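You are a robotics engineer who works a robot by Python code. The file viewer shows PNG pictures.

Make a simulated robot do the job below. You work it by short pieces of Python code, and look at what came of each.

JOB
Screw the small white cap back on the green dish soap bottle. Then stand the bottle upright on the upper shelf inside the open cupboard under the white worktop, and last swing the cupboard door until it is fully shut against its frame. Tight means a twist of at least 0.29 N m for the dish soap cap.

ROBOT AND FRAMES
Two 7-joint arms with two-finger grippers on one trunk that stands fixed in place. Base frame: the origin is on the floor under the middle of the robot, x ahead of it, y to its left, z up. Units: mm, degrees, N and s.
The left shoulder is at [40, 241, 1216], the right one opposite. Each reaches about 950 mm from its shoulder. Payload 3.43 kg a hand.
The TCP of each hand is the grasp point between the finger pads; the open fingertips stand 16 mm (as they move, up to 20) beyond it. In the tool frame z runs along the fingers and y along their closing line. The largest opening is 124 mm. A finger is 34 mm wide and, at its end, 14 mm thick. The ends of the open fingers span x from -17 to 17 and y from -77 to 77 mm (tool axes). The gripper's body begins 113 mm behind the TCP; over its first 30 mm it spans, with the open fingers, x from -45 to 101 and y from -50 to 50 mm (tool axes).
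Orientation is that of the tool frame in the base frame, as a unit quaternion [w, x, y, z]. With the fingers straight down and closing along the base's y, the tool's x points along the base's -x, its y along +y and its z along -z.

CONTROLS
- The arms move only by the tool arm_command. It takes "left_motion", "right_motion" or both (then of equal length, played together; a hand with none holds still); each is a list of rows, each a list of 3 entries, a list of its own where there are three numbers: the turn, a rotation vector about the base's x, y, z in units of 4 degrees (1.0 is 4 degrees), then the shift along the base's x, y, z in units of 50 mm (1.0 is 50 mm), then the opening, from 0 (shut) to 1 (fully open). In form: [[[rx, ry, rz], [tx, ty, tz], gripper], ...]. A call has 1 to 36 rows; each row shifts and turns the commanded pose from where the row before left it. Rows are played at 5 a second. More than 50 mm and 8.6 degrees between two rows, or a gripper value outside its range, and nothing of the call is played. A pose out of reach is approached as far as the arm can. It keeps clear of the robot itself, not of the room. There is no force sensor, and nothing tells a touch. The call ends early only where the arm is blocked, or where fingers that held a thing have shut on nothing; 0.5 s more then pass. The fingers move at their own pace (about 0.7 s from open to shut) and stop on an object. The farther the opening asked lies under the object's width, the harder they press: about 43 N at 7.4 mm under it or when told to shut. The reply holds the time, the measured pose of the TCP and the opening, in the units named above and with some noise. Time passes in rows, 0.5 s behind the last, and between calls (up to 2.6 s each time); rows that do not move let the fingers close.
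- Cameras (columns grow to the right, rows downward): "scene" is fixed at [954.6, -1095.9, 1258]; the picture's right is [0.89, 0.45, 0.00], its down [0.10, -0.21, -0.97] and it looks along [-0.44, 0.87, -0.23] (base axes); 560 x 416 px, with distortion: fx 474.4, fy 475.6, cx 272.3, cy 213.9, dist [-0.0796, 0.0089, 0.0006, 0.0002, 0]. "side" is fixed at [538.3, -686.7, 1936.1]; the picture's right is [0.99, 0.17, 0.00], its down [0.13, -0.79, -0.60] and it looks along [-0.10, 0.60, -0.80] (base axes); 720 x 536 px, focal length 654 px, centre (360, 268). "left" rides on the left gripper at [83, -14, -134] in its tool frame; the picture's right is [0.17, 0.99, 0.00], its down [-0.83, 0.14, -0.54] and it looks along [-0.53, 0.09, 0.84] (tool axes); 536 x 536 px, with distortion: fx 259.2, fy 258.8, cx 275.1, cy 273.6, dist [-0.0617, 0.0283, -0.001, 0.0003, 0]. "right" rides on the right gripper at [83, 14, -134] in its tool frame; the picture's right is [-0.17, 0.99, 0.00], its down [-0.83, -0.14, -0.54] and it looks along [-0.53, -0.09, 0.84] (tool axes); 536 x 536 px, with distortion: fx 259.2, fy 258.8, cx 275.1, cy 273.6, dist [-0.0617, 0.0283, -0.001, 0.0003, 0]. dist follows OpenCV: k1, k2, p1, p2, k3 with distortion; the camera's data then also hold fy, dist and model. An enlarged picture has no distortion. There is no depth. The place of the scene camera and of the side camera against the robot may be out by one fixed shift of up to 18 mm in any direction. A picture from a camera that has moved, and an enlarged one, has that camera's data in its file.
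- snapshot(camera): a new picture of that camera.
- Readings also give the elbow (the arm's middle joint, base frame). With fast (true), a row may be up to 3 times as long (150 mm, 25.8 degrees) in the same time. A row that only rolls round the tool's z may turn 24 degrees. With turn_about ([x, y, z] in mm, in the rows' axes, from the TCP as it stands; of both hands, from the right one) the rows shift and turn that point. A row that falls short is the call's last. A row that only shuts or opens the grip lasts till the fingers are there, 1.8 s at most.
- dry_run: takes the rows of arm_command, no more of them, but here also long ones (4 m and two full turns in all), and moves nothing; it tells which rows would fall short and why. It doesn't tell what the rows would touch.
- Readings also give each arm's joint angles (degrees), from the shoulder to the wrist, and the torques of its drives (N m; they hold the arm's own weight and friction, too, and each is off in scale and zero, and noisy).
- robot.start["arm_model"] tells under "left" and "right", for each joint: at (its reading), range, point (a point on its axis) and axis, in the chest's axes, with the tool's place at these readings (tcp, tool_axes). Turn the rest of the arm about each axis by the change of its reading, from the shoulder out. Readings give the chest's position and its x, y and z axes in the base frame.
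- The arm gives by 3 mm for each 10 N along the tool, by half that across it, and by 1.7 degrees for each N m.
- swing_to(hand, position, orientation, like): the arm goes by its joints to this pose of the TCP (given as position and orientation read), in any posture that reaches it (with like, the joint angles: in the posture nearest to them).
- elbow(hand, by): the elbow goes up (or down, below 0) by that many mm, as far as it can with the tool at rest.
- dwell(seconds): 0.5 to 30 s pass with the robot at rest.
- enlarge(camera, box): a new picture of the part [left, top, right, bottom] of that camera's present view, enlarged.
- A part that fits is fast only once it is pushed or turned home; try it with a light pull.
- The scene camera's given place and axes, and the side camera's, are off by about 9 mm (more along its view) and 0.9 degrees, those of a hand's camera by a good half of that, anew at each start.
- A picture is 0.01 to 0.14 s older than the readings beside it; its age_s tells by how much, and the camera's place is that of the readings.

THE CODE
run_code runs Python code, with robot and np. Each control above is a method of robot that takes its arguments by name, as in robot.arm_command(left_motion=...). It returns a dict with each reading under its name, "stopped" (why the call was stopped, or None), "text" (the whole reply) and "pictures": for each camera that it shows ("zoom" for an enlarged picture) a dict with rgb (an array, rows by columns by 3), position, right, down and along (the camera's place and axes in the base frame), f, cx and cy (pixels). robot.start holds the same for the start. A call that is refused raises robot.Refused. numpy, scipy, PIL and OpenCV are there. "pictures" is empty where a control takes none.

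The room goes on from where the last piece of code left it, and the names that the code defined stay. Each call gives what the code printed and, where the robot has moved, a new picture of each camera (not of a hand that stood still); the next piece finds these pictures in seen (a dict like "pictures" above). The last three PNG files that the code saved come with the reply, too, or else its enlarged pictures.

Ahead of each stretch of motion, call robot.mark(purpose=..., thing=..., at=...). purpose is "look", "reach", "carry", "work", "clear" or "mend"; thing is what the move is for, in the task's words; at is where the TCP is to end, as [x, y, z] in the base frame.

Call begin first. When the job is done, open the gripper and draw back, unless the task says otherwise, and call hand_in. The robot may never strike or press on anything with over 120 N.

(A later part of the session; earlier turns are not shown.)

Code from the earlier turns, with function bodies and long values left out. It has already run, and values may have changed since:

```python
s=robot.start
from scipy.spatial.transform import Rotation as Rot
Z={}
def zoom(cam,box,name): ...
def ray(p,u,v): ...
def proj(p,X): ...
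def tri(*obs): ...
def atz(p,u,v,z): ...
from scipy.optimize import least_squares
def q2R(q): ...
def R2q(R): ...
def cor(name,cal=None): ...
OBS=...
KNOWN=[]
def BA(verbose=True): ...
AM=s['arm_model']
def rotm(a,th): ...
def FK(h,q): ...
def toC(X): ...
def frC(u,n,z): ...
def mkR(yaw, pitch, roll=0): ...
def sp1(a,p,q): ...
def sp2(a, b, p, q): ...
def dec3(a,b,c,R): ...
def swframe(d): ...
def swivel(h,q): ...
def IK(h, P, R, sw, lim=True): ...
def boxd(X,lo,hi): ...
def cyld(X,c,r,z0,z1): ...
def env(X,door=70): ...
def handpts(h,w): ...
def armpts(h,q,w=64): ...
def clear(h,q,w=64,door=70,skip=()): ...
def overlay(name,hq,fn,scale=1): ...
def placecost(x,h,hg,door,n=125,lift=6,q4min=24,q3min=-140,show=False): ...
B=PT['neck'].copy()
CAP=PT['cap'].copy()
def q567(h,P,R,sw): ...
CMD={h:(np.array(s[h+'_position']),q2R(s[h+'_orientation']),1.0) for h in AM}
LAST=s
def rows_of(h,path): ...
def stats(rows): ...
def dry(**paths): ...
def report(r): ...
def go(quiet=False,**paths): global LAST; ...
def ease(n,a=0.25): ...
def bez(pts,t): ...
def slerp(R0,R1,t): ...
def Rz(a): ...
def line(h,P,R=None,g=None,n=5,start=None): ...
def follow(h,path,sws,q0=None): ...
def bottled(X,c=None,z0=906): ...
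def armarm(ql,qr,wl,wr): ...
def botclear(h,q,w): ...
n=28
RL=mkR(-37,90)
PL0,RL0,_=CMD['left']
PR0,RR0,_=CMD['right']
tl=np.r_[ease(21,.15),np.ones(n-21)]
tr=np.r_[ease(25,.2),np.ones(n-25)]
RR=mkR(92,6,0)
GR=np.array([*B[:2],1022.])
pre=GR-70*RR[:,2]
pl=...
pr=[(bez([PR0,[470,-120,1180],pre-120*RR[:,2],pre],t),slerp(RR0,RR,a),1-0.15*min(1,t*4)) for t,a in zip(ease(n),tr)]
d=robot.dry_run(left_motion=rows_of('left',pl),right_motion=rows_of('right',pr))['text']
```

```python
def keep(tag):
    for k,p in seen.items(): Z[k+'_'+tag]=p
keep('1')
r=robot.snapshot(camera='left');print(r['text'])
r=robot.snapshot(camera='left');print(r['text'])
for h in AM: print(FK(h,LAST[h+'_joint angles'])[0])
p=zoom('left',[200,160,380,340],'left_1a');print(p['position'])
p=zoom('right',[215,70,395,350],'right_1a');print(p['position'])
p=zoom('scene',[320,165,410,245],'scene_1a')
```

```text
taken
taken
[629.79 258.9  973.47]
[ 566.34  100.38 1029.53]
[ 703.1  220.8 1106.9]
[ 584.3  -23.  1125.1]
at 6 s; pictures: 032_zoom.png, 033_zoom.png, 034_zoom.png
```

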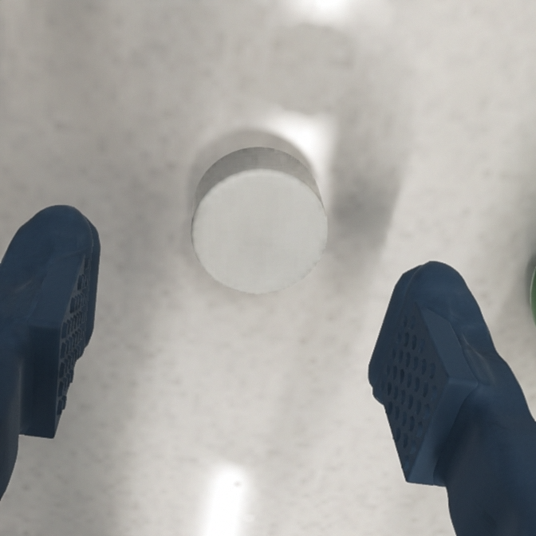

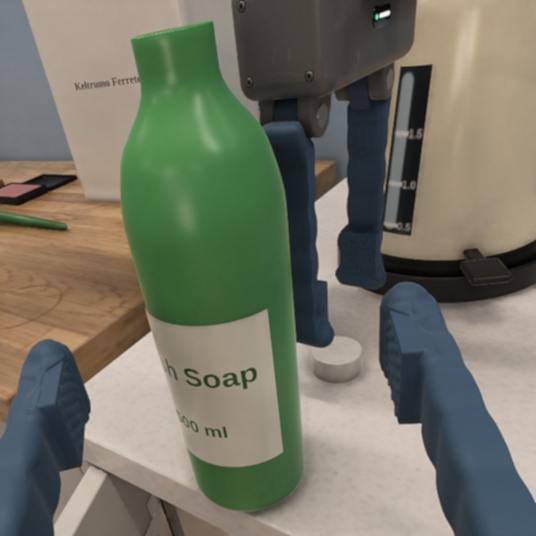

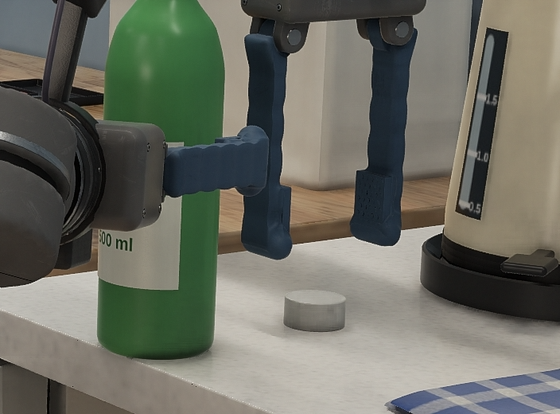

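```python
OBS['cap']+=[('left_1a',260,231,3),('right_1a',337,351,1.5),('scene_1a',315,297,1.5)]
OBS['neck']+=[('right_1a',172.5,31,2.5)]
OBS['tA']+=[('right_1',463,352,2)];OBS['tB']+=[('right_1',484,227,2)];OBS['wood']+=[('left_1',361,397,1.5)]
P=np.array(LAST['left_position']);R=q2R(LAST['left_orientation']);print(R[:,1])
KNOWN+=[(P+R@[0,38,19.5],'scene_1a',266,258,3),(P+R@[0,-38,19.5],'scene_1a',375,244,3),(P+R@[0,-38,19.5],'right_1a',362,286,3)]
PT=BA()
p=cor('right_1a');im=p['rgb'].astype(int);g=(im[...,1]-np.maximum(im[...,0],im[...,2]))>12
for v in (60,160,200,240,280,470):
    xs=np.where(g[v,100:320])[0]+100;az=[]
    for u in (xs.min()-.5,xs.max()+.5):
        o,d=ray(p,u,v);az.append(np.arctan2(d[1],d[0]))
    L=np.linalg.norm((PT['neck']-o)[:2]);m=np.mean(az);print(v,o[:2]+L*np.array([np.cos(m),np.sin(m)]),2*L*np.sin(abs(az[0]-az[1])/2))
for h,nm,w,zz in (('left','left_1a',62.1,19.5),('right','right_1a',104.7,17.5)):
    P=np.array(LAST[h+'_position']);R=q2R(LAST[h+'_orientation'])
    print(h,proj(cor(nm),[P+R@[15,sg*(w/2+7),zz-4] for sg in (-1,1)]))
```

```text
[-0.6 -0.8  0. ]
scene [0.63 0.87 0.06 1.43 0.61 4.71] [0.21 0.2  0.14 4.75 4.96 3.56]
side [ 0.05 -0.11 -0.16 -3.34 -7.86 -5.93] [0.19 0.15 0.17 3.22 4.17 3.37]
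left [-0.2  -0.09  0.15 -3.11 -2.48  6.61] [0.13 0.2  0.18 1.6  1.18 1.97]
right [ 0.11 -0.14  0.02 -6.27  3.45 -1.28] [0.18 0.17 0.17 1.3  1.39 1.47]
neck [ 561.44  165.38 1120.25] [0.68 0.66 0.9 ] [0.2, 1.0, 0.9, 0.8, 1.1]
cap [627.5  252.11 926.  ] [0.66 0.98 1.03] [1.2, 0.6, 0.0, 1.2, 0.7, 0.4]
wtop [409.48 238.39 909.41] [0.89 1.37 1.4 ] [0.3, 0.1, 0.7, 2.6]
wbot [410.14 238.38 880.08] [1.02 1.71 1.78] [1.6, 0.9, 0.7]
tA [702.71 100.83 912.33] [1.24 1.36 1.71] [2.9, 1.2, 0.8, 1.2, 1.8]
tB [830.85 291.17 910.1 ] [2.08 2.33 2.62] [1.2, 1.1, 0.7]
tC [970.75 -86.72 913.11] [2.25 2.7  2.81] [0.3, 0.2, 0.9]
dO [ 297.26 -320.23  875.72] [1.51 1.76 2.23] [0.2, 0.3, 0.2, 0.2]
dI [ 312.82 -324.27  875.9 ] [1.52 1.76 2.22] [0.5, 0.5, 0.7, 1.5]
hT [ 270.59 -267.66  840.94] [1.5  1.73 2.61] [0.3, 0.7, 0.9]
shL [483.58 274.64 523.46] [1.87 3.82 3.68] [0.0, 0.0]
dBO [ 295.83 -316.12  165.42] [ 3.94  9.55 35.78] [0.5, 0.8]
wood [369.98 268.15 907.68] [1.68 1.86 1.91] [0.5, 1.2, 0.4]
hole1 [504.55 306.22 662.85] [1.26 2.44 2.  ] [0.1, 0.3, 0.5]
hole2 [504.41 307.06 597.65] [1.44 2.91 2.68] [0.1, 0.2]
hole3 [504.58 306.06 534.09] [1.58 3.15 2.95] [0.0, 0.0]
drw [947.56 -87.07 733.25] [1.96 2.08 2.43] [1.0, 0.5, 1.2]
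dHI [455.44 207.83 875.15] [1.08 1.95 1.82] [0.5, 0.5, 0.9]
[array([0.88, 2.12]), array([-1.37,  2.08]), array([ 0.81, -1.71]), array([-1.76,  3.89]), array([1.28, 0.26]), array([ 0.99, -0.87]), array([ 3.01, -2.09]), array([-0.38, -0.8 ]), array([-0.56,  0.64])]
60 [561.08 165.35] 26.78063870103956
160 [562.96 165.51] 55.974508024495066
200 [562.33 165.46] 62.37180877242948
240 [561.57 165.39] 63.248234446894045
280 [561.53 165.39] 63.44477167532912
470 [561.13 165.36] 61.45881518382794
left [[ 64.42 205.7 ]
 [427.17 260.63]]
right [[ 51.34 344.27]
 [402.34 289.06]]
at 6 s; pictures: none, as the robot has not moved
```

```python
B=PT['neck'].copy();CAP=PT['cap'].copy()
OFF={h:np.array(LAST[h+'_position'])-CMD[h][0] for h in AM}
tL=np.array([*CAP[:2],932.3])-OFF['left'];tR=np.array([*B[:2],1022.5])-OFF['right']
pl=line('left',tL,g=50/124,n=7);pr=line('right',tR,g=84/124,n=7)
robot.mark(purpose='reach',thing='small white cap (left hand) and green dish soap bottle (right hand)',at=[627.5,252,932])
pl+=[(tL,RL,w/124) for w in (42,34,26,26,26)];pr+=[(tR,RR,w/124) for w in (75,66,58,58,58)]
r=go(left=pl,right=pr)
p=zoom('left',[200,160,380,340],'left_2a')
p=zoom('scene',[320,145,420,245],'scene_2a')
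p=zoom('side',[400,160,520,280],'side_2a')
```

```text
t 9.7 stopped None
left [626.4 251.3 934.5] err [ 0.63 -1.29 -0.6 ] [-0.22  0.07  0.38] w 33.5 q [99.1, 35.2, -111.7, 76.4, -105.3, 90.5, -25.2] sw 72 tq [16.25, -1.16, 11.26, -2.31, 0.1, -0.03, 0.12]
right [ 559.4  165.2 1022.4] err [ 0.05 -1.15  0.38] [-0.02  0.16 -0.  ] w 60.3 q [53.3, 16.3, -59.2, 79.6, -70.5, 51.4, -83.6] sw 126 tq [17.99, -1.42, 6.89, 4.23, 0.6, -0.12, -0.05]
at 10 s; pictures: scene, right, left, side, 036_zoom.png, 037_zoom.png, 038_zoom.png
```

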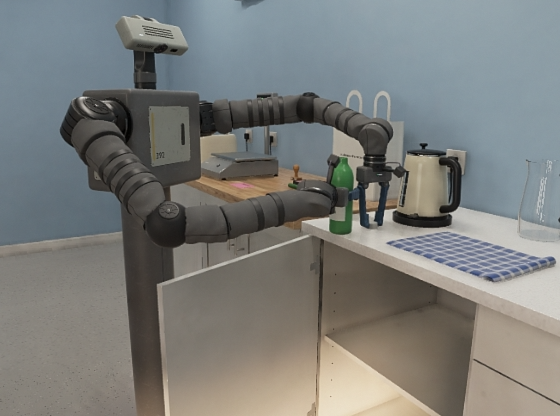

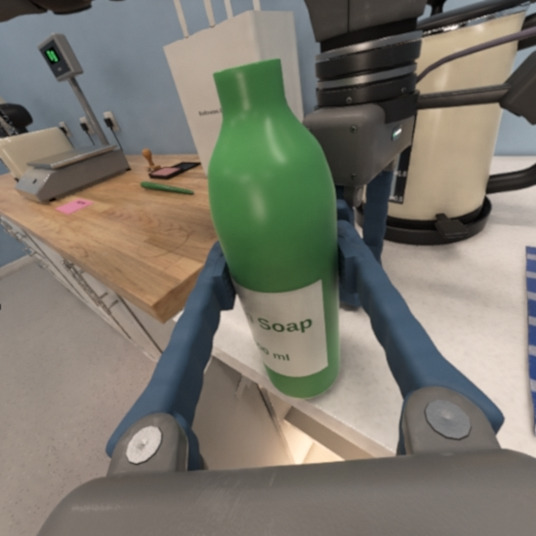

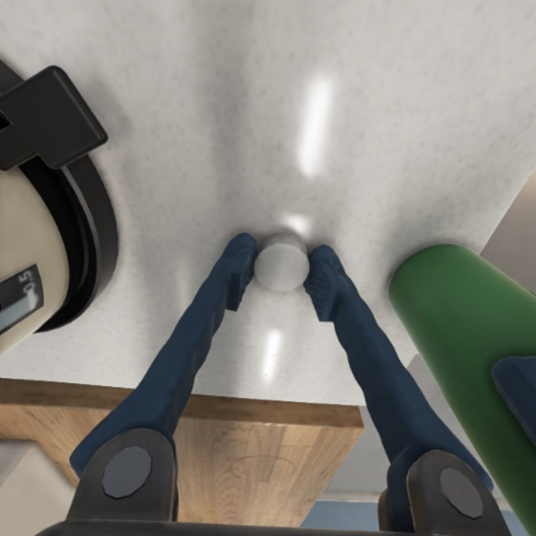

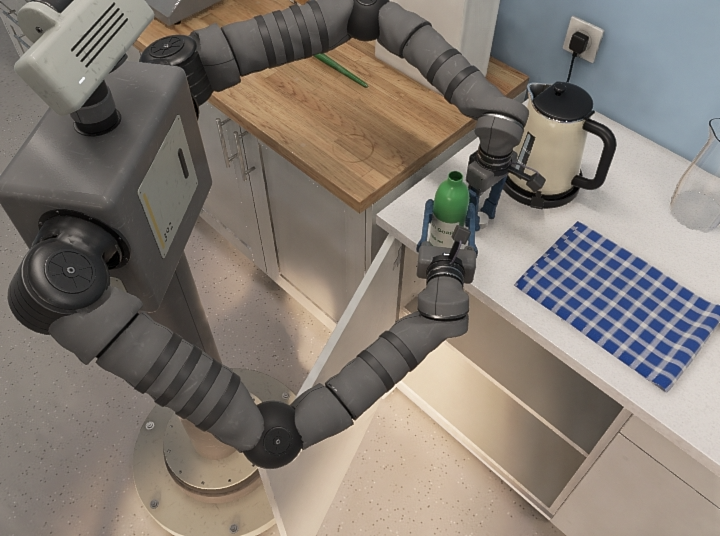

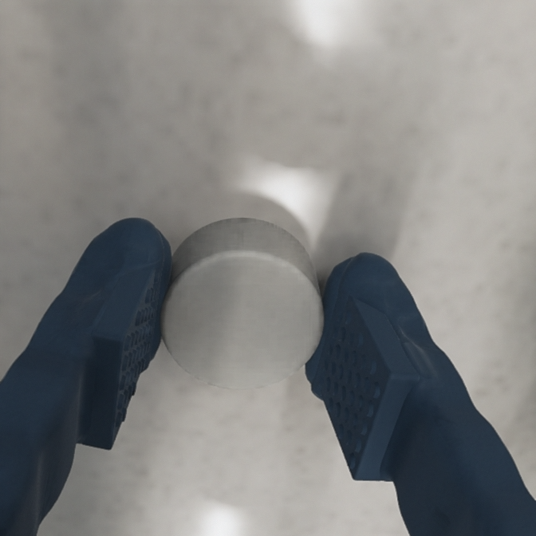

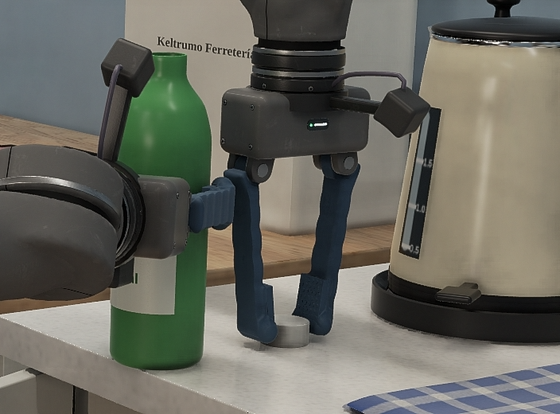

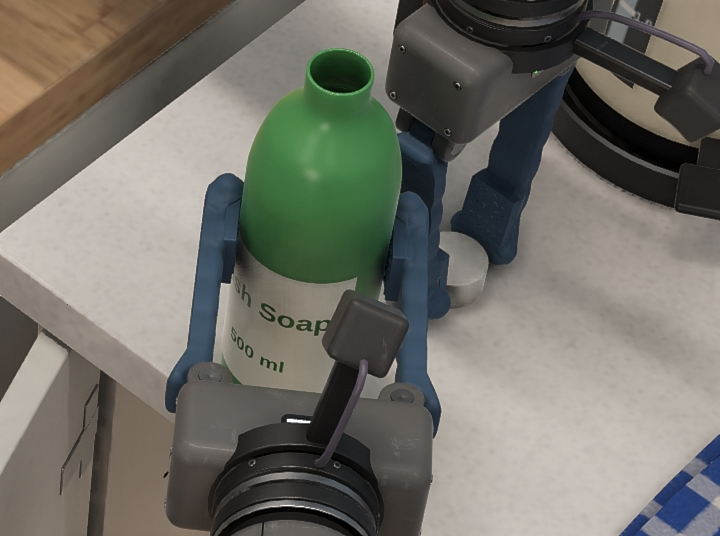

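```python
keep('2')
P=np.array(LAST['left_position']);R=q2R(LAST['left_orientation'])
c=atz(cor('left_2a'),243,320,926);print('cap in tool',R.T@(c-P))
nk=tri((cor('side_2a'),340,72),(cor('right_2'),246.5,66));print(nk,atz(cor('side_2a'),340,72,B[2]))
B=atz(cor('side_2a'),340,72,B[2])
W=np.array([*PT['wtop'][:2],0]);ZT=PT['wtop'][2]
e=[atz(cor('side_r'),720,218,ZT),atz(cor('side_t'),515,536,ZT),atz(cor('right_c'),0,524,ZT),atz(cor('scene_t'),560,389,ZT)]
print([np.degrees(np.arctan2(*(x-PT['wtop'])[1::-1])) for x in e])
n=30;P0,R0,g0=CMD['left']
hov=np.array([B[0]-1,B[1]+1,1155])
rot=np.r_[np.zeros(4),ease(26,.15)]*182
pl=[(bez([P0,P0+[0,0,150],P0+[0,0,270],P0+[-10,-15,270],hov+[0,0,45],hov],t),Rz(a)@R0,g0) for t,a in zip(ease(n,.15),rot)]
QL=follow('left',pl,72)
for i in range(0,n,1):
    print(i,pl[i][0].round(),QL[i].round()[3:],clear('left',QL[i],34,skip=('top','rail')),botclear('left',QL[i],34),round(bottled((pl[i][0]-[0,0,16])[None])[0]-20),armarm(QL[i],LAST['right_joint angles'],34,62))
print(robot.dry_run(left_motion=rows_of('left',pl))['text'],stats(rows_of('left',pl)))
```

```text
cap in tool [ 0.04 -0.35  8.5 ]
(array([ 558.91,  163.29, 1121.92]), array([0.56, 0.56])) [ 559.52  165.14 1120.25]
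[np.float64(-34.979467193942824), np.float64(-34.98131474160578), np.float64(-34.81179053819459), np.float64(-35.12675231061505)]
0 [626. 253. 938.] [  77. -105.   91.  -25.] (50.6, 'kettle', 'body') (28, 'body') 58 (30, 'fing', 'fing')
1 [626. 253. 948.] [  77. -105.   91.  -26.] (50.6, 'kettle', 'body') (28, 'body') 58 (32, 'fing', 'fing')
2 [626. 253. 964.] [  77. -104.   93.  -26.] (50.6, 'kettle', 'body') (28, 'body') 58 (33, 'fing', 'fing')
3 [626. 253. 986.] [  77. -104.   95.  -28.] (50.7, 'kettle', 'body') (35, 'fing') 58 (33, 'fing', 'fing')
4 [ 626.  252. 1011.] [  77. -103.   98.  -28.] (50.9, 'kettle', 'body') (38, 'fing') 57 (35, 'fing', 'fing')
5 [ 625.  252. 1036.] [  76. -103.  101.  -27.] (52.6, 'kettle', 'body') (38, 'fing') 57 (39, 'fing', 'fing')
6 [ 625.  252. 1060.] [  76. -103.  103.  -23.] (59.8, 'kettle', 'body') (40, 'fing') 56 (42, 'fing', 'fing')
7 [ 624.  251. 1081.] [  75. -103.  106.  -17.] (63.4, 'kettle', 'fing') (41, 'fing') 55 (52, 'fing', 'fing')
8 [ 623.  249. 1100.] [  74. -103.  108.  -10.] (66.7, 'kettle', 'fing') (41, 'fing') 54 (64, 'fing', 'fing')
9 [ 622.  248. 1118.] [  73. -103.  110.   -4.] (72.0, 'kettle', 'fing') (45, 'fing') 54 (76, 'fing', 'fing')
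10 [ 621.  246. 1133.] [  72. -103.  112.    4.] (77.5, 'kettle', 'fing') (52, 'fing') 57 (88, 'fing', 'fing')
11 [ 619.  243. 1147.] [  72. -103.  114.   11.] (82.7, 'kettle', 'fing') (52, 'fing') 60 (99, 'fing', 'fing')
12 [ 616.  240. 1158.] [  71. -103.  115.   19.] (88.8, 'kettle', 'fing') (55, 'fing') 59 (109, 'fing', 'fing')
13 [ 613.  236. 1168.] [  71. -103.  116.   27.] (93.8, 'trunk', 'upper') (58, 'fing') 57 (117, 'fing', 'fing')
14 [ 610.  232. 1176.] [  71. -103.  117.   35.] (93.4, 'trunk', 'upper') (61, 'fing') 56 (124, 'fing', 'fing')
15 [ 606.  227. 1182.] [  72. -103.  118.   43.] (93.0, 'trunk', 'upper') (64, 'fing') 54 (129, 'fing', 'fing')
16 [ 602.  221. 1186.] [  72. -103.  118.   52.] (92.8, 'trunk', 'upper') (64, 'fing') 52 (133, 'fing', 'fing')
17 [ 598.  216. 1189.] [  73. -103.  118.   62.] (92.6, 'trunk', 'upper') (61, 'fing') 49 (135, 'fing', 'fing')
18 [ 593.  209. 1191.] [  74. -103.  118.   71.] (92.5, 'trunk', 'upper') (57, 'fing') 45 (136, 'fing', 'fing')
19 [ 588.  203. 1191.] [  76. -102.  118.   81.] (92.5, 'trunk', 'upper') (54, 'fing') 41 (136, 'fing', 'fing')
20 [ 583.  196. 1190.] [  77. -102.  118.   91.] (92.5, 'trunk', 'upper') (51, 'fing') 37 (135, 'fing', 'fing')
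21 [ 577.  190. 1188.] [  79. -102.  117.  101.] (92.6, 'trunk', 'upper') (49, 'fing') 32 (127, 'fing', 'cam')
22 [ 572.  184. 1184.] [  80. -101.  116.  111.] (92.6, 'trunk', 'upper') (45, 'fing') 28 (118, 'fing', 'cam')
23 [ 568.  178. 1180.] [  82. -101.  115.  121.] (92.7, 'trunk', 'upper') (41, 'fing') 23 (109, 'fing', 'cam')
24 [ 564.  173. 1175.] [  83. -101.  115.  131.] (92.9, 'trunk', 'upper') (36, 'fing') 18 (101, 'fing', 'cam')
25 [ 561.  169. 1169.] [  84. -100.  114.  140.] (93.1, 'trunk', 'upper') (30, 'fing') 12 (94, 'fing', 'cam')
26 [ 559.  167. 1163.] [  85. -100.  113.  149.] (93.3, 'trunk', 'upper') (25, 'fing') 6 (89, 'fing', 'cam')
27 [ 559.  166. 1159.] [  86. -100.  112.  155.] (93.5, 'trunk', 'upper') (21, 'fing') 2 (86, 'fing', 'cam')
28 [ 559.  166. 1156.] [  86. -100.  112.  158.] (93.6, 'trunk', 'upper') (18, 'fing') -1 (84, 'fing', 'cam')
29 [ 559.  166. 1155.] [  86. -100.  112.  160.] (93.6, 'trunk', 'upper') (17, 'fing') -2 (84, 'fing', 'cam')
every row is in reach (30, np.float64(8.2), np.float64(25.9))
at 10 s; pictures: scene, side
```

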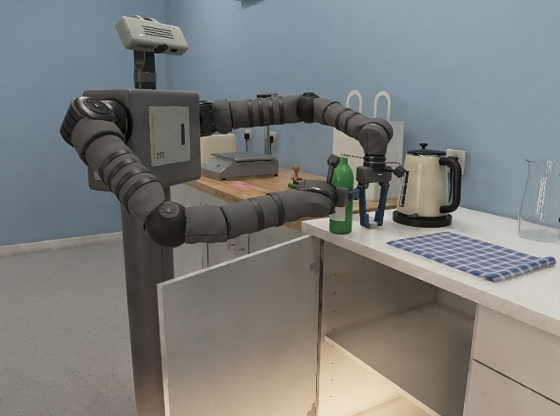

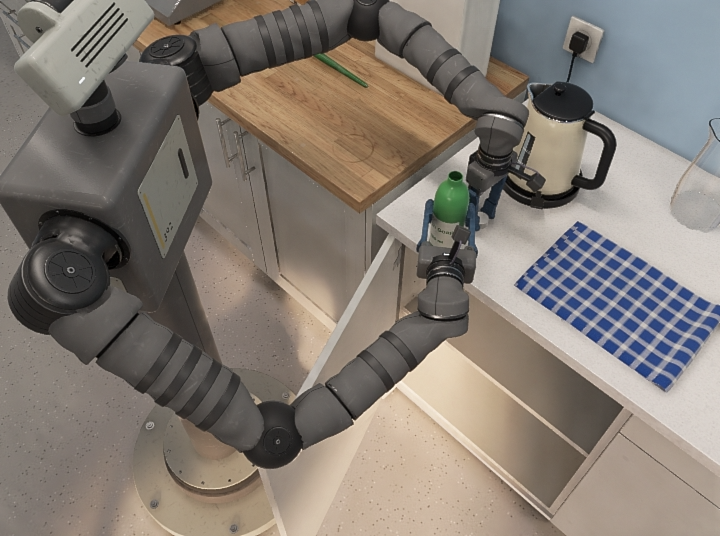

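```python
robot.mark(purpose='carry',thing='small white cap',at=[559.5,165,1155])
r=go(left=pl)
p=zoom('right',[175,0,325,150],'right_3a')
p=zoom('scene',[308,125,378,180],'scene_3a')
p=zoom('side',[410,125,510,215],'side_3a')
```

```text
t 16.2 stopped None
left [ 557.8  164.8 1154.1] err [-0.72 -1.34 -0.9 ] [-0.   -0.    0.31] w 33.5 q [112.8, 32.4, -95.1, 85.7, -113.5, 122.3, 156.9] sw 83 tq [14.41, -0.92, 11.9, -2.71, 0.08, -0.02, 0.14]
right [ 559.4  165.2 1022.4] err [ 0.05 -1.15  0.38] [-0.2   0.1   0.06] w 60.3 q [53.3, 16.3, -59.2, 79.6, -70.5, 51.4, -83.6] sw 126 tq [18.27, -1.29, 6.68, 4.08, 0.56, -0.08, -0.02]
at 16 s; pictures: scene, left, side, 043_zoom.png, 044_zoom.png, 045_zoom.png
```

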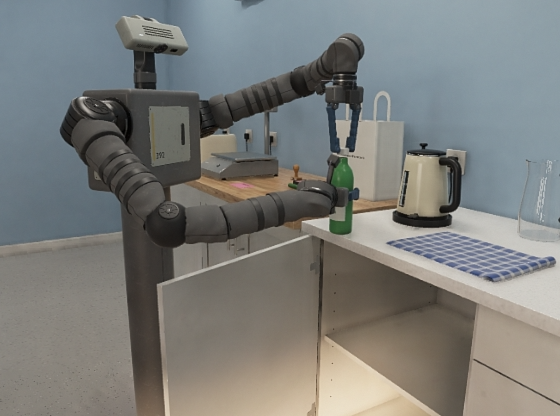

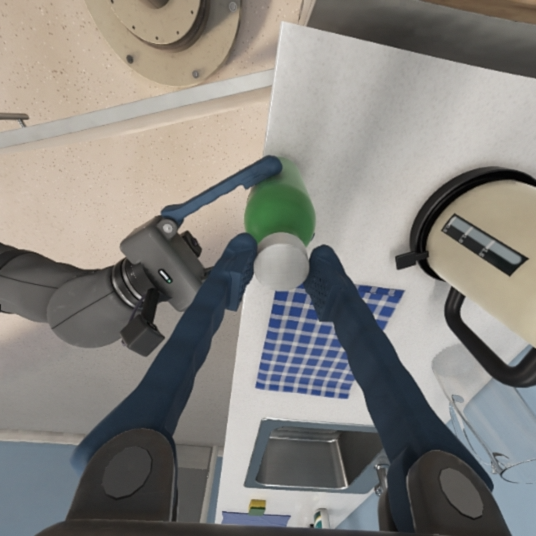

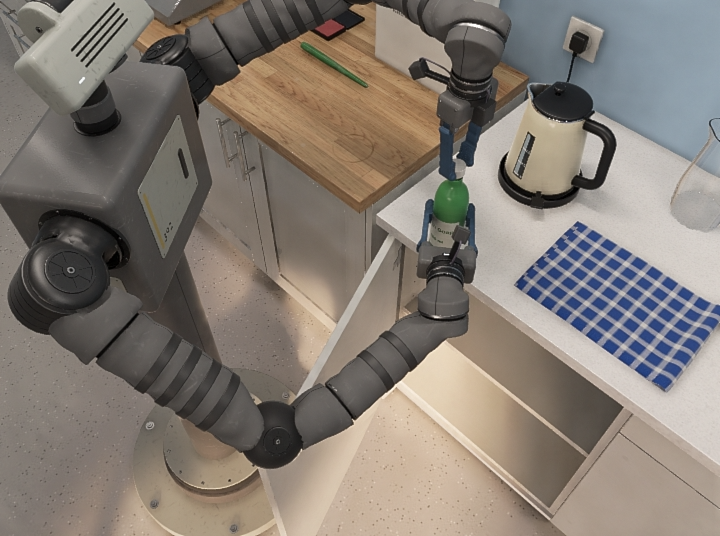

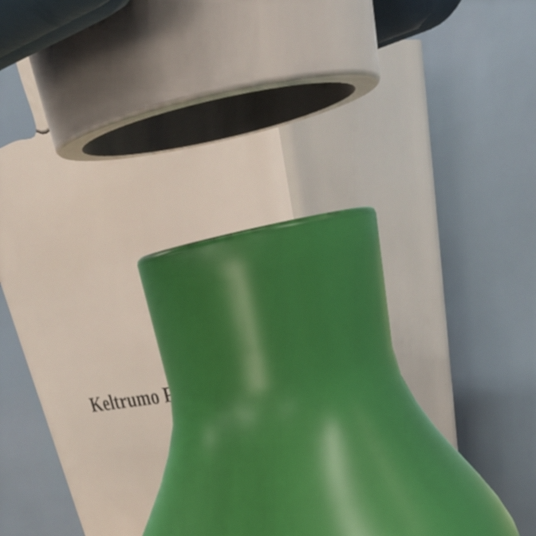

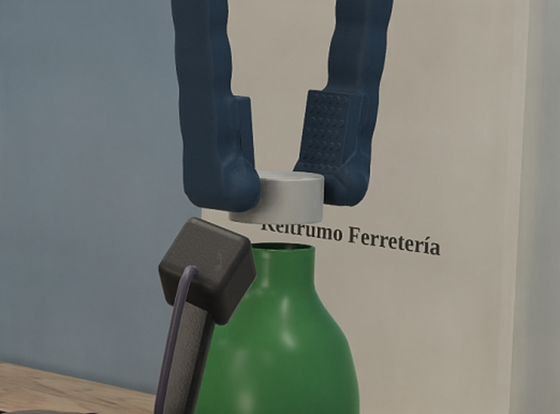

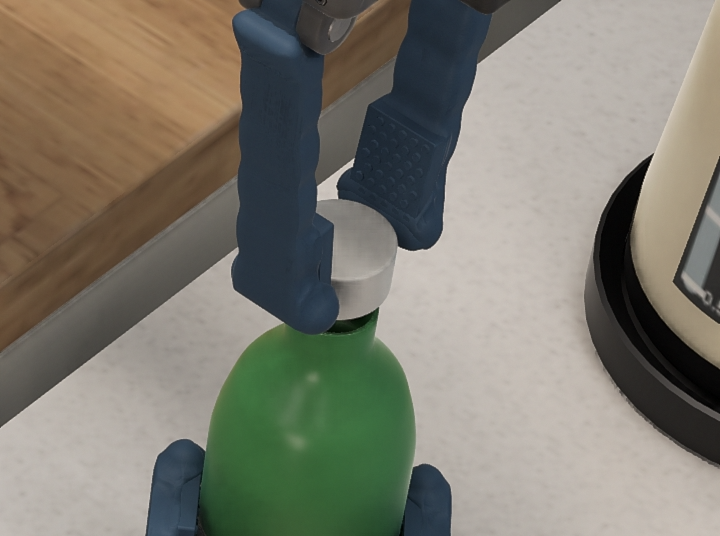

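```python
keep('3')
def circ(c,r,n=720):
    t=np.linspace(0,2*np.pi,n);return np.array(c)+r*np.stack([np.cos(t),np.sin(t),0*t],1)
def cd(name,c,r,pts):
    uv=proj(cor(name),circ(c,r,2000));return [np.linalg.norm(uv-p,axis=1).min() for p in pts]
nk,e=tri((cor('right_3a'),256,235),(cor('side_2a'),340,72),(cor('scene_3a'),278,246.5));print('neck',nk,e)
def res(x):
    c=x[:3];top=c+[0,0,x[4]];r=[]
    r+=list((proj(cor('right_3a'),c)-[219,118.5])/3)
    r+=list((proj(cor('scene_3a'),c)-[277,219.5])/1.5)+[(proj(cor('scene_3a'),top)[1]-176)/1.5]
    r+=cd('side_3a',top,x[3],[(320,202),(338,199.5),(360,204),(380,215),(392,230),(397,245)])
    r+=cd('side_3a',c,x[3],[(340,320),(358,318),(376,309),(386,297)])
    r+=[(x[3]-17.4)/.3,(x[4]-16.3)/.5]
    return r
o=least_squares(res,[558,165,1129,17.4,16.3],diff_step=1e-4);print('cap',o.x,o.fun)
print('offset neck-cap',nk-o.x[:3])
```

```text
neck [ 559.14  164.12 1121.18] [1.04 0.36 0.81]
cap [ 557.52  164.17 1131.26   17.35   15.55] [ 2.65  0.54 -2.31 -1.71 -1.13  1.5   0.42  0.52  0.33  0.41  0.68  0.9   0.18  0.24  0.03 -0.17 -1.5 ]
offset neck-cap [  1.62  -0.05 -10.08]
at 16 s; pictures: none, as the robot has not moved
```

```python
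P0,R0,g0=CMD['left'];d=np.array([1.8,0.3,0])
robot.mark(purpose='carry',thing='small white cap',at=[559.5,165,1134])
pl=[(P0+d*a-[0,0,z],R0,g0) for a,z in ((.6,1.5),(1,4),(1,7),(1,10.5),(1,14),(1,17),(1,19),(1,20))]
r=go(left=pl)
p=zoom('right',[175,0,325,150],'right_4a')
p=zoom('scene',[308,125,378,180],'scene_4a')
p=zoom('side',[410,125,510,215],'side_4a')
```

```text
t 17.9 stopped None
left [ 560.1  164.7 1138.9] err [-0.22 -1.74  3.9 ] [-0.11  0.03  0.2 ] w 33.5 q [111.1, 32.9, -94.9, 86.6, -113.9, 120.7, 158.0] sw 83 tq [11.51, -0.77, 7.99, -2.2, -0.36, -0.45, 0.18]
right [ 559.3  165.2 1022.2] err [-0.05 -1.15  0.18] [-0.13  0.03 -0.22] w 60.3 q [53.3, 16.2, -59.2, 79.5, -70.5, 51.5, -83.8] sw 126 tq [18.42, -1.98, 6.79, 4.31, 0.83, 0.38, -0.08]
at 18 s; pictures: scene, left, side, 048_zoom.png, 049_zoom.png, 050_zoom.png
```

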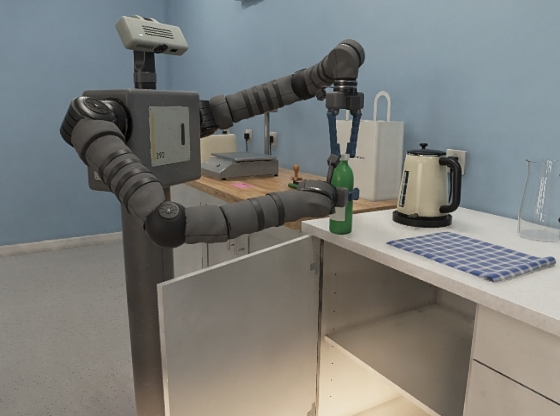

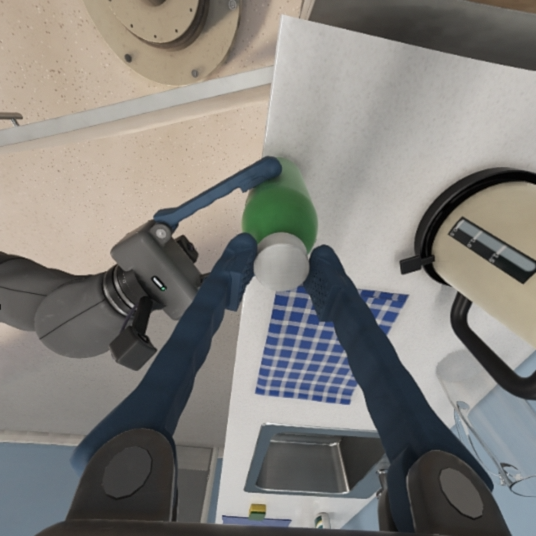

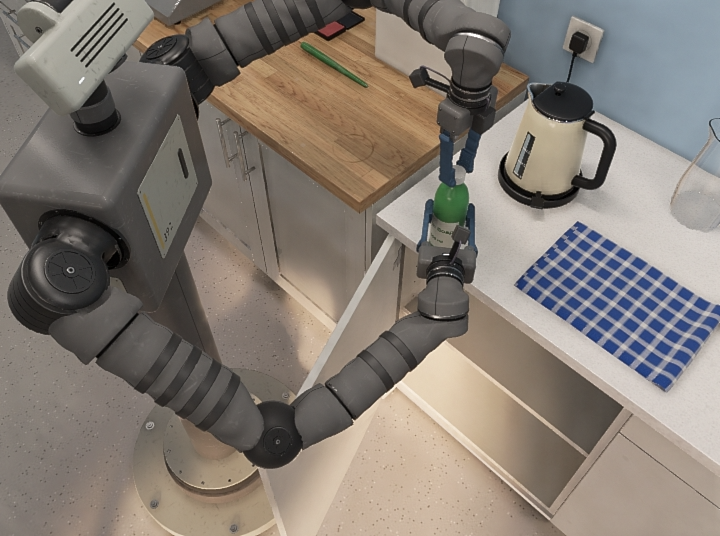

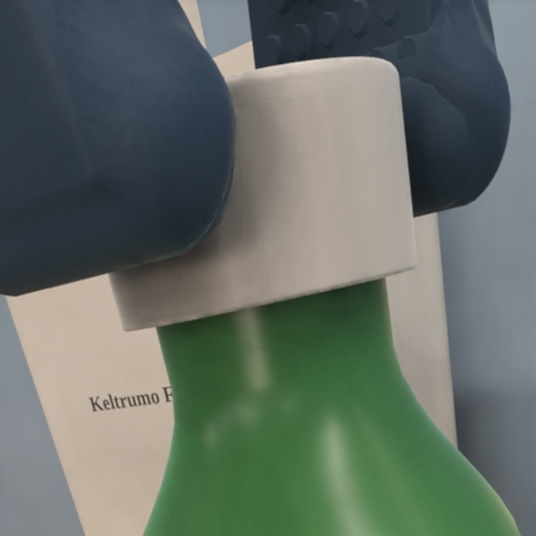

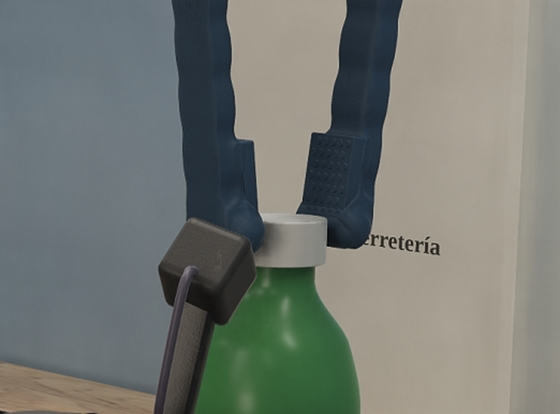

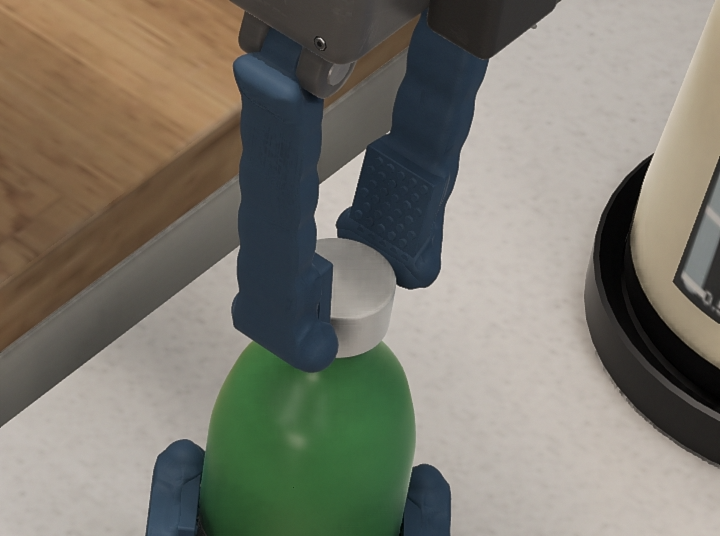

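```python
TURN=0;LOG=[]
def turn(steps):
    global TURN
    P0,R0,g0=CMD['left']
    r=go(quiet=True,left=[(P0,Rz(-a)@R0,g0) for a in np.cumsum(steps)]);TURN+=sum(steps)
    e=np.degrees(Rot.from_matrix(q2R(r['left_orientation'])@CMD['left'][1].T).as_rotvec())
    er=np.degrees(Rot.from_matrix(q2R(r['right_orientation'])@CMD['right'][1].T).as_rotvec())
    print(TURN,r['left_position'],'lag',e,'w',r['left_width'],'q7',r['left_joint angles'][6],'tq',r['left_joint torques'],'R',er,r['right_joint torques'][3:])
    LOG.append((TURN,r['left_position'][2],r['left_joint torques'][6],e[2]))
    return r
robot.mark(purpose='work',thing='small white cap',at=[559.5,165,1136])
r=turn([10]+[20]*8+[10])
while abs(r['left_joint torques'][6])<0.3 and r['left_joint angles'][6]>-125 and not r['stopped']:
    r=turn([17.5,17.5])
p=zoom('right',[175,0,325,150],'right_5a')
p=zoom('scene',[308,125,378,180],'scene_5a')
p=zoom('side',[400,160,520,280],'side_5a')
```

```text
180 [560.1, 164.0, 1136.2] lag [0.25 0.04 0.56] w 33.5 q7 -18.7 tq [12.28, -1.49, 7.96, -3.43, -0.34, -0.94, 0.1] R [-0.02  0.15 -0.23] [5.07, 0.91, 0.4, -0.1]
215.0 [560.2, 164.1, 1135.8] lag [-0.03  0.16  0.62] w 33.5 q7 -53.4 tq [12.93, -1.93, 8.54, -3.96, -0.38, -0.71, 0.08] R [-0.14  0.15 -0.11] [4.53, 0.87, 0.42, -0.05]
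250.0 [560.0, 164.9, 1135.7] lag [-0.09 -0.07  0.46] w 33.5 q7 -88.1 tq [13.13, -1.87, 8.94, -3.68, -0.13, -0.64, 0.06] R [-0.13  0.03 -0.22] [4.45, 0.86, 0.29, -0.06]
285.0 [560.3, 165.1, 1135.4] lag [-0.11 -0.04  0.6 ] w 33.5 q7 -123.0 tq [13.06, -1.83, 8.3, -4.4, -0.46, -0.57, 0.07] R [-0.14  0.15 -0.11] [4.69, 0.81, 0.3, -0.01]
320.0 [559.6, 166.7, 1135.0] lag [-0.24  0.22  0.5 ] w 33.5 q7 -158.1 tq [12.92, -1.85, 8.2, -4.5, -0.46, -0.66, 0.09] R [-0.2   0.2  -0.29] [4.75, 0.77, 0.43, -0.07]
at 25 s; pictures: scene, left, side, 057_zoom.png, 058_zoom.png, 059_zoom.png
```

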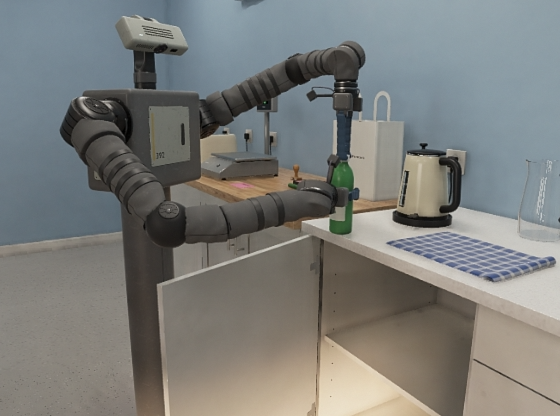

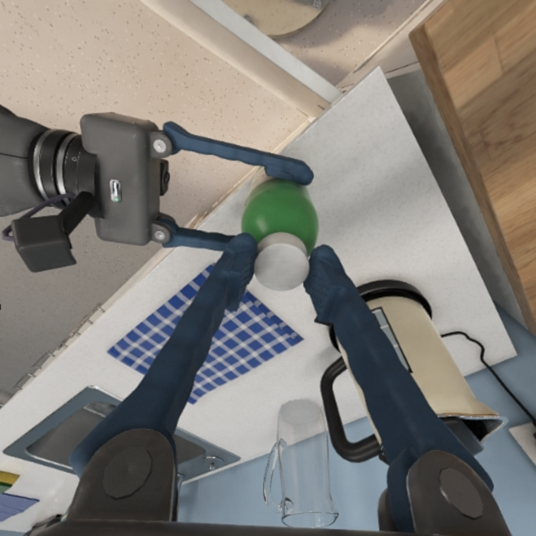

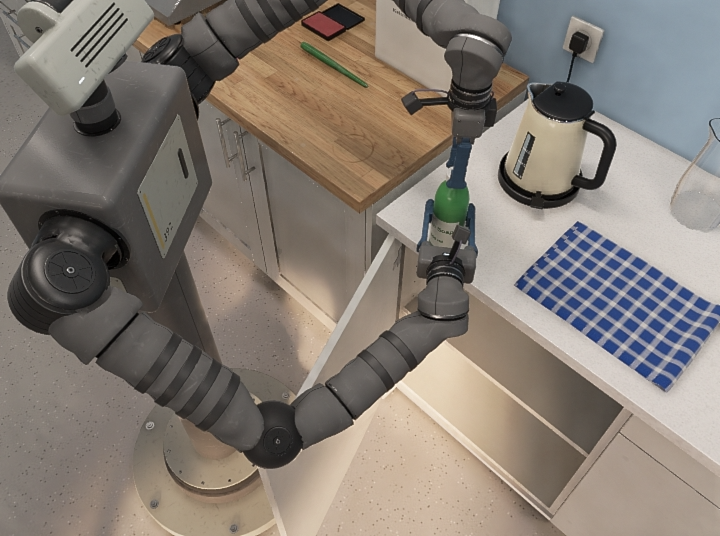

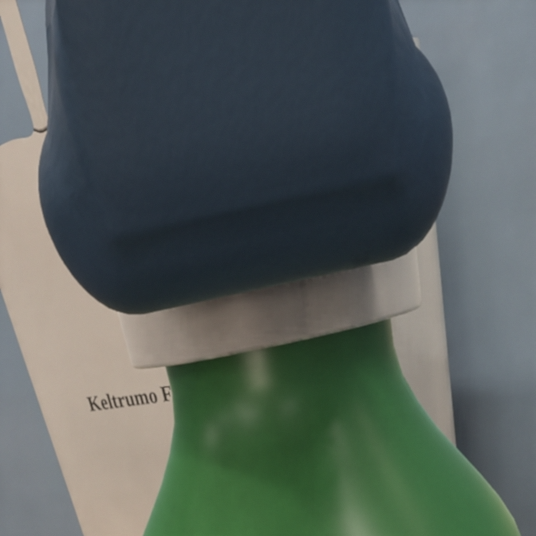

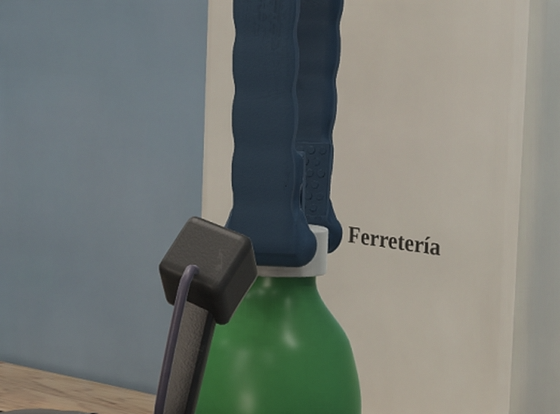

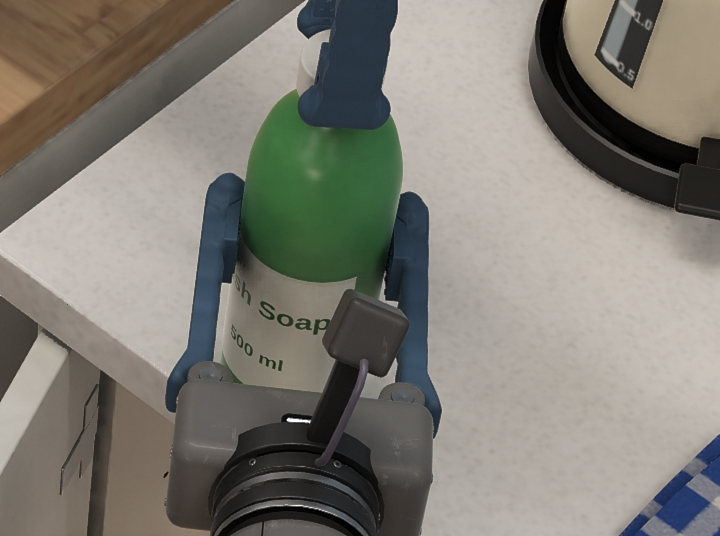

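```python
keep('5')
P0,R0,g0=CMD['left'];go_=47/124
robot.mark(purpose='work',thing='small white cap',at=[559.5,165,1132])
pl=[(P0,R0,go_),(P0-[0,0,1],R0,go_)]
P1=P0-[0,0,1]
pl+=[(P1,Rz(a)@R0,go_) for a in np.cumsum([10.5]+[23]*13+[10.5])]
R1=pl[-1][1]
pl+=[(P1,R1,26/124),(P1,R1,26/124),(P1-[0,0,2.5],R1,26/124)]
r=go(left=pl)
p=zoom('right',[175,0,325,150],'right_6a')
r=turn([15,15])
while r['left_joint torques'][6]>-0.05 and r['left_joint angles'][6]>-135 and not r['stopped']:
    r=turn([15,15])
p=zoom('right',[175,0,325,150],'right_6b')
p=zoom('side',[400,160,520,280],'side_6a')
```

```text
t 30.1 stopped None
left [ 561.3  165.9 1132.2] err [ 0.98 -0.54  0.7 ] [ 0.11 -0.03  0.56] w 34.5 q [110.9, 33.0, -95.5, 87.0, -113.5, 119.5, 159.0] sw 83 tq [12.95, -1.13, 8.68, -2.58, -0.34, -0.39, 0.14]
right [ 559.5  165.2 1022.3] err [ 0.15 -1.15  0.28] [-0.08  0.1  -0.05] w 60.3 q [53.3, 16.3, -59.2, 79.5, -70.5, 51.4, -83.7] sw 126 tq [17.87, -1.43, 7.16, 4.51, 0.81, 0.15, -0.02]
350.0 [560.8, 166.0, 1131.9] lag [-0.12 -0.19  0.32] w 34.5 q7 129.9 tq [13.7, -0.39, 9.14, -2.74, -0.15, -0.25, 0.06] R [-0.25  0.03 -0.34] [4.45, 0.85, 0.1, -0.02]
380.0 [559.9, 164.1, 1131.5] lag [-0.25 -0.07  0.38] w 34.5 q7 100.6 tq [13.22, -1.15, 8.61, -2.93, -0.39, -0.54, 0.08] R [-0.02  0.16 -0.  ] [4.58, 0.76, 0.27, -0.02]
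410.0 [560.5, 165.3, 1132.1] lag [-0.26  0.25  0.28] w 34.5 q7 70.6 tq [13.83, -1.22, 8.94, -4.01, -0.82, -0.53, 0.1] R [-0.02  0.27 -0.12] [4.62, 0.74, 0.52, -0.17]
440.0 [560.1, 165.3, 1131.8] lag [-0.27  0.17  0.41] w 34.5 q7 41.2 tq [13.74, -0.8, 8.9, -3.53, -0.81, -0.64, 0.08] R [-0.14  0.26 -0.24] [4.7, 0.77, 0.44, -0.15]
470.0 [560.0, 166.5, 1131.9] lag [-0.23 -0.1   0.3 ] w 34.5 q7 11.6 tq [14.15, -0.82, 10.36, -4.12, -1.0, -0.7, 0.09] R [-0.14  0.26 -0.24] [4.86, 0.7, 0.37, -0.02]
500.0 [559.9, 166.4, 1131.5] lag [-0.18  0.18  0.09] w 34.5 q7 -18.5 tq [14.13, -1.79, 9.59, -4.17, -0.51, -0.67, 0.06] R [-0.13  0.03 -0.22] [4.36, 0.76, 0.3, -0.07]
530.0 [560.4, 164.7, 1129.1] lag [-0.19  0.12  0.58] w 34.5 q7 -47.9 tq [15.06, -1.32, 11.32, -4.0, -0.65, -0.9, 0.01] R [-0.02 -0.09 -0.45] [4.72, 1.05, 0.94, 0.01]
560.0 [560.7, 164.7, 1130.3] lag [ 0.   -0.    0.87] w 34.5 q7 -77.3 tq [14.88, -1.74, 11.36, -3.96, -0.11, -0.68, -0.15] R [ 0.04 -0.06 -0.96] [5.18, 0.9, 0.74, 0.01]
at 39 s; pictures: scene, left, side, 062_zoom.png, 071_zoom.png, 072_zoom.png
```

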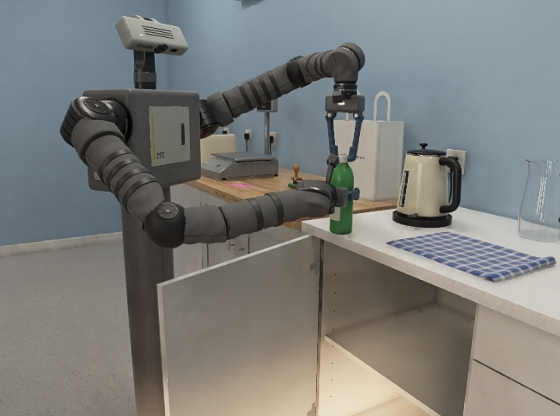

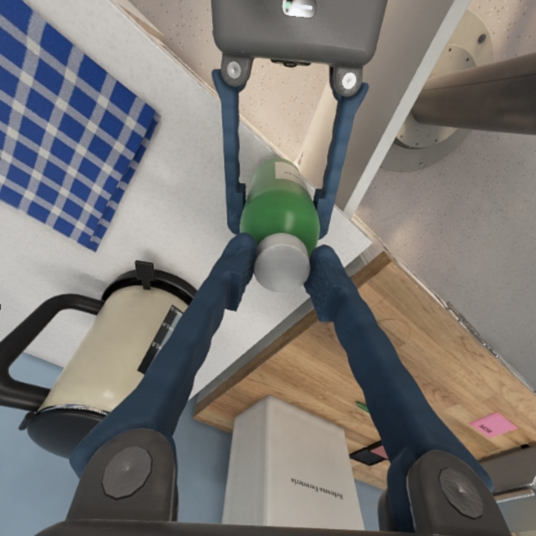

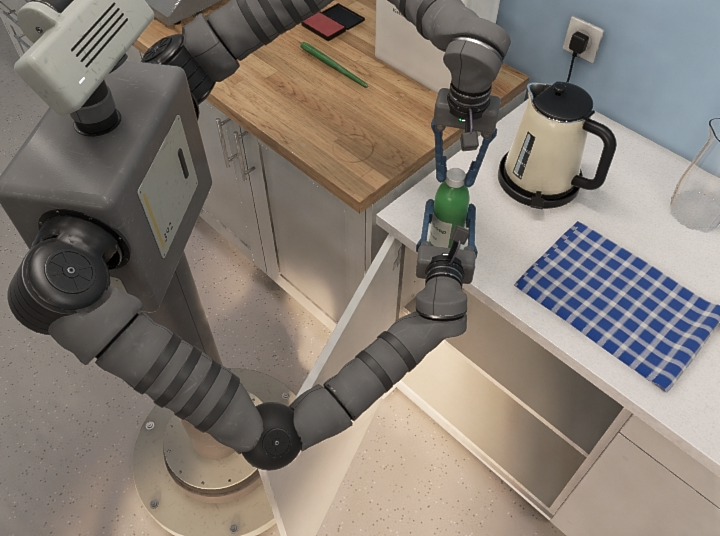

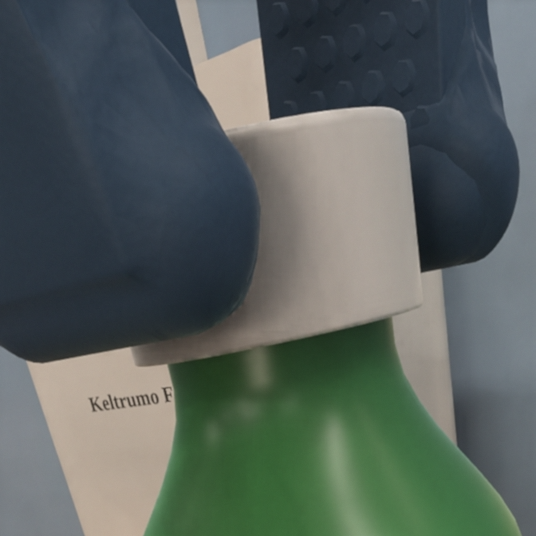

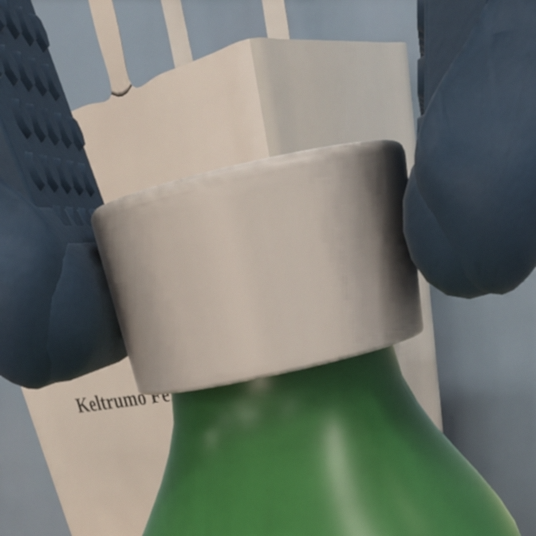

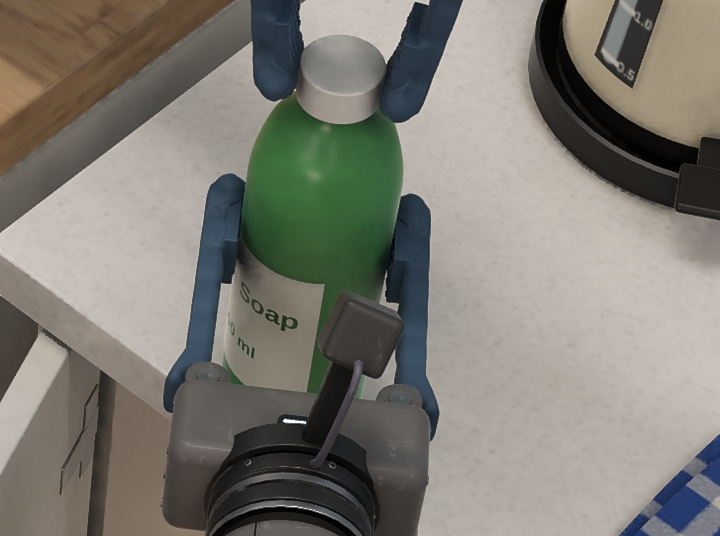

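```python
keep('6')
robot.mark(purpose='work',thing='small white cap',at=[559.5,165,1130])
Pl,Rl,_=CMD['left'];Pr,Rr,_=CMD['right']
r=go(left=[(Pl,Rl,22/124)]*2,right=[(Pr,Rr,48/124)]*2)
for i in range(3):
    r=turn([4,4])
    if r['left_joint torques'][6]<-0.33: break
p=zoom('right',[175,0,325,150],'right_7b')
p=zoom('left',[200,160,380,340],'left_7a')
p=zoom('side',[400,160,520,280],'side_7a')
```

```text
t 39.3 stopped None
left [ 560.5  164.8 1130.3] err [ 0.18 -1.64 -1.2 ] [ 0.   -0.    0.87] w 34.5 q [120.1, 31.2, -109.8, 87.2, -98.7, 107.4, -77.3] sw 71 tq [14.73, -2.08, 11.72, -4.36, -0.36, -0.93, -0.09]
right [ 560.8  164.  1021.2] err [ 1.45 -2.35 -0.82] [-0.13 -0.   -0.91] w 60.2 q [53.1, 16.7, -59.3, 80.5, -70.9, 50.0, -82.4] sw 126 tq [18.04, -3.05, 6.14, 5.11, 0.93, 0.91, -0.05]
568.0 [560.5, 165.2, 1130.8] lag [0.25 0.05 1.39] w 34.5 q7 -84.7 tq [15.13, -2.19, 11.18, -4.26, -0.37, -0.79, -0.3] R [-0.31  0.04 -1.2 ] [5.25, 0.9, 0.74, -0.1]
576.0 [560.2, 165.1, 1130.7] lag [ 0.   -0.    1.21] w 33.6 q7 -92.7 tq [14.87, -1.68, 11.43, -4.0, -0.1, -0.59, -0.26] R [-0.25  0.09 -1.37] [4.87, 0.89, 0.57, -0.19]
584.0 [560.7, 166.1, 1130.6] lag [ 0.   -0.    1.83] w 34.0 q7 -100.4 tq [14.48, -2.53, 11.48, -3.77, 0.07, -0.57, -0.49] R [-0.31  0.   -1.89] [4.45, 0.76, 0.8, -0.1]
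at 42 s; pictures: scene, left, side, 078_zoom.png, 079_zoom.png, 080_zoom.png
```

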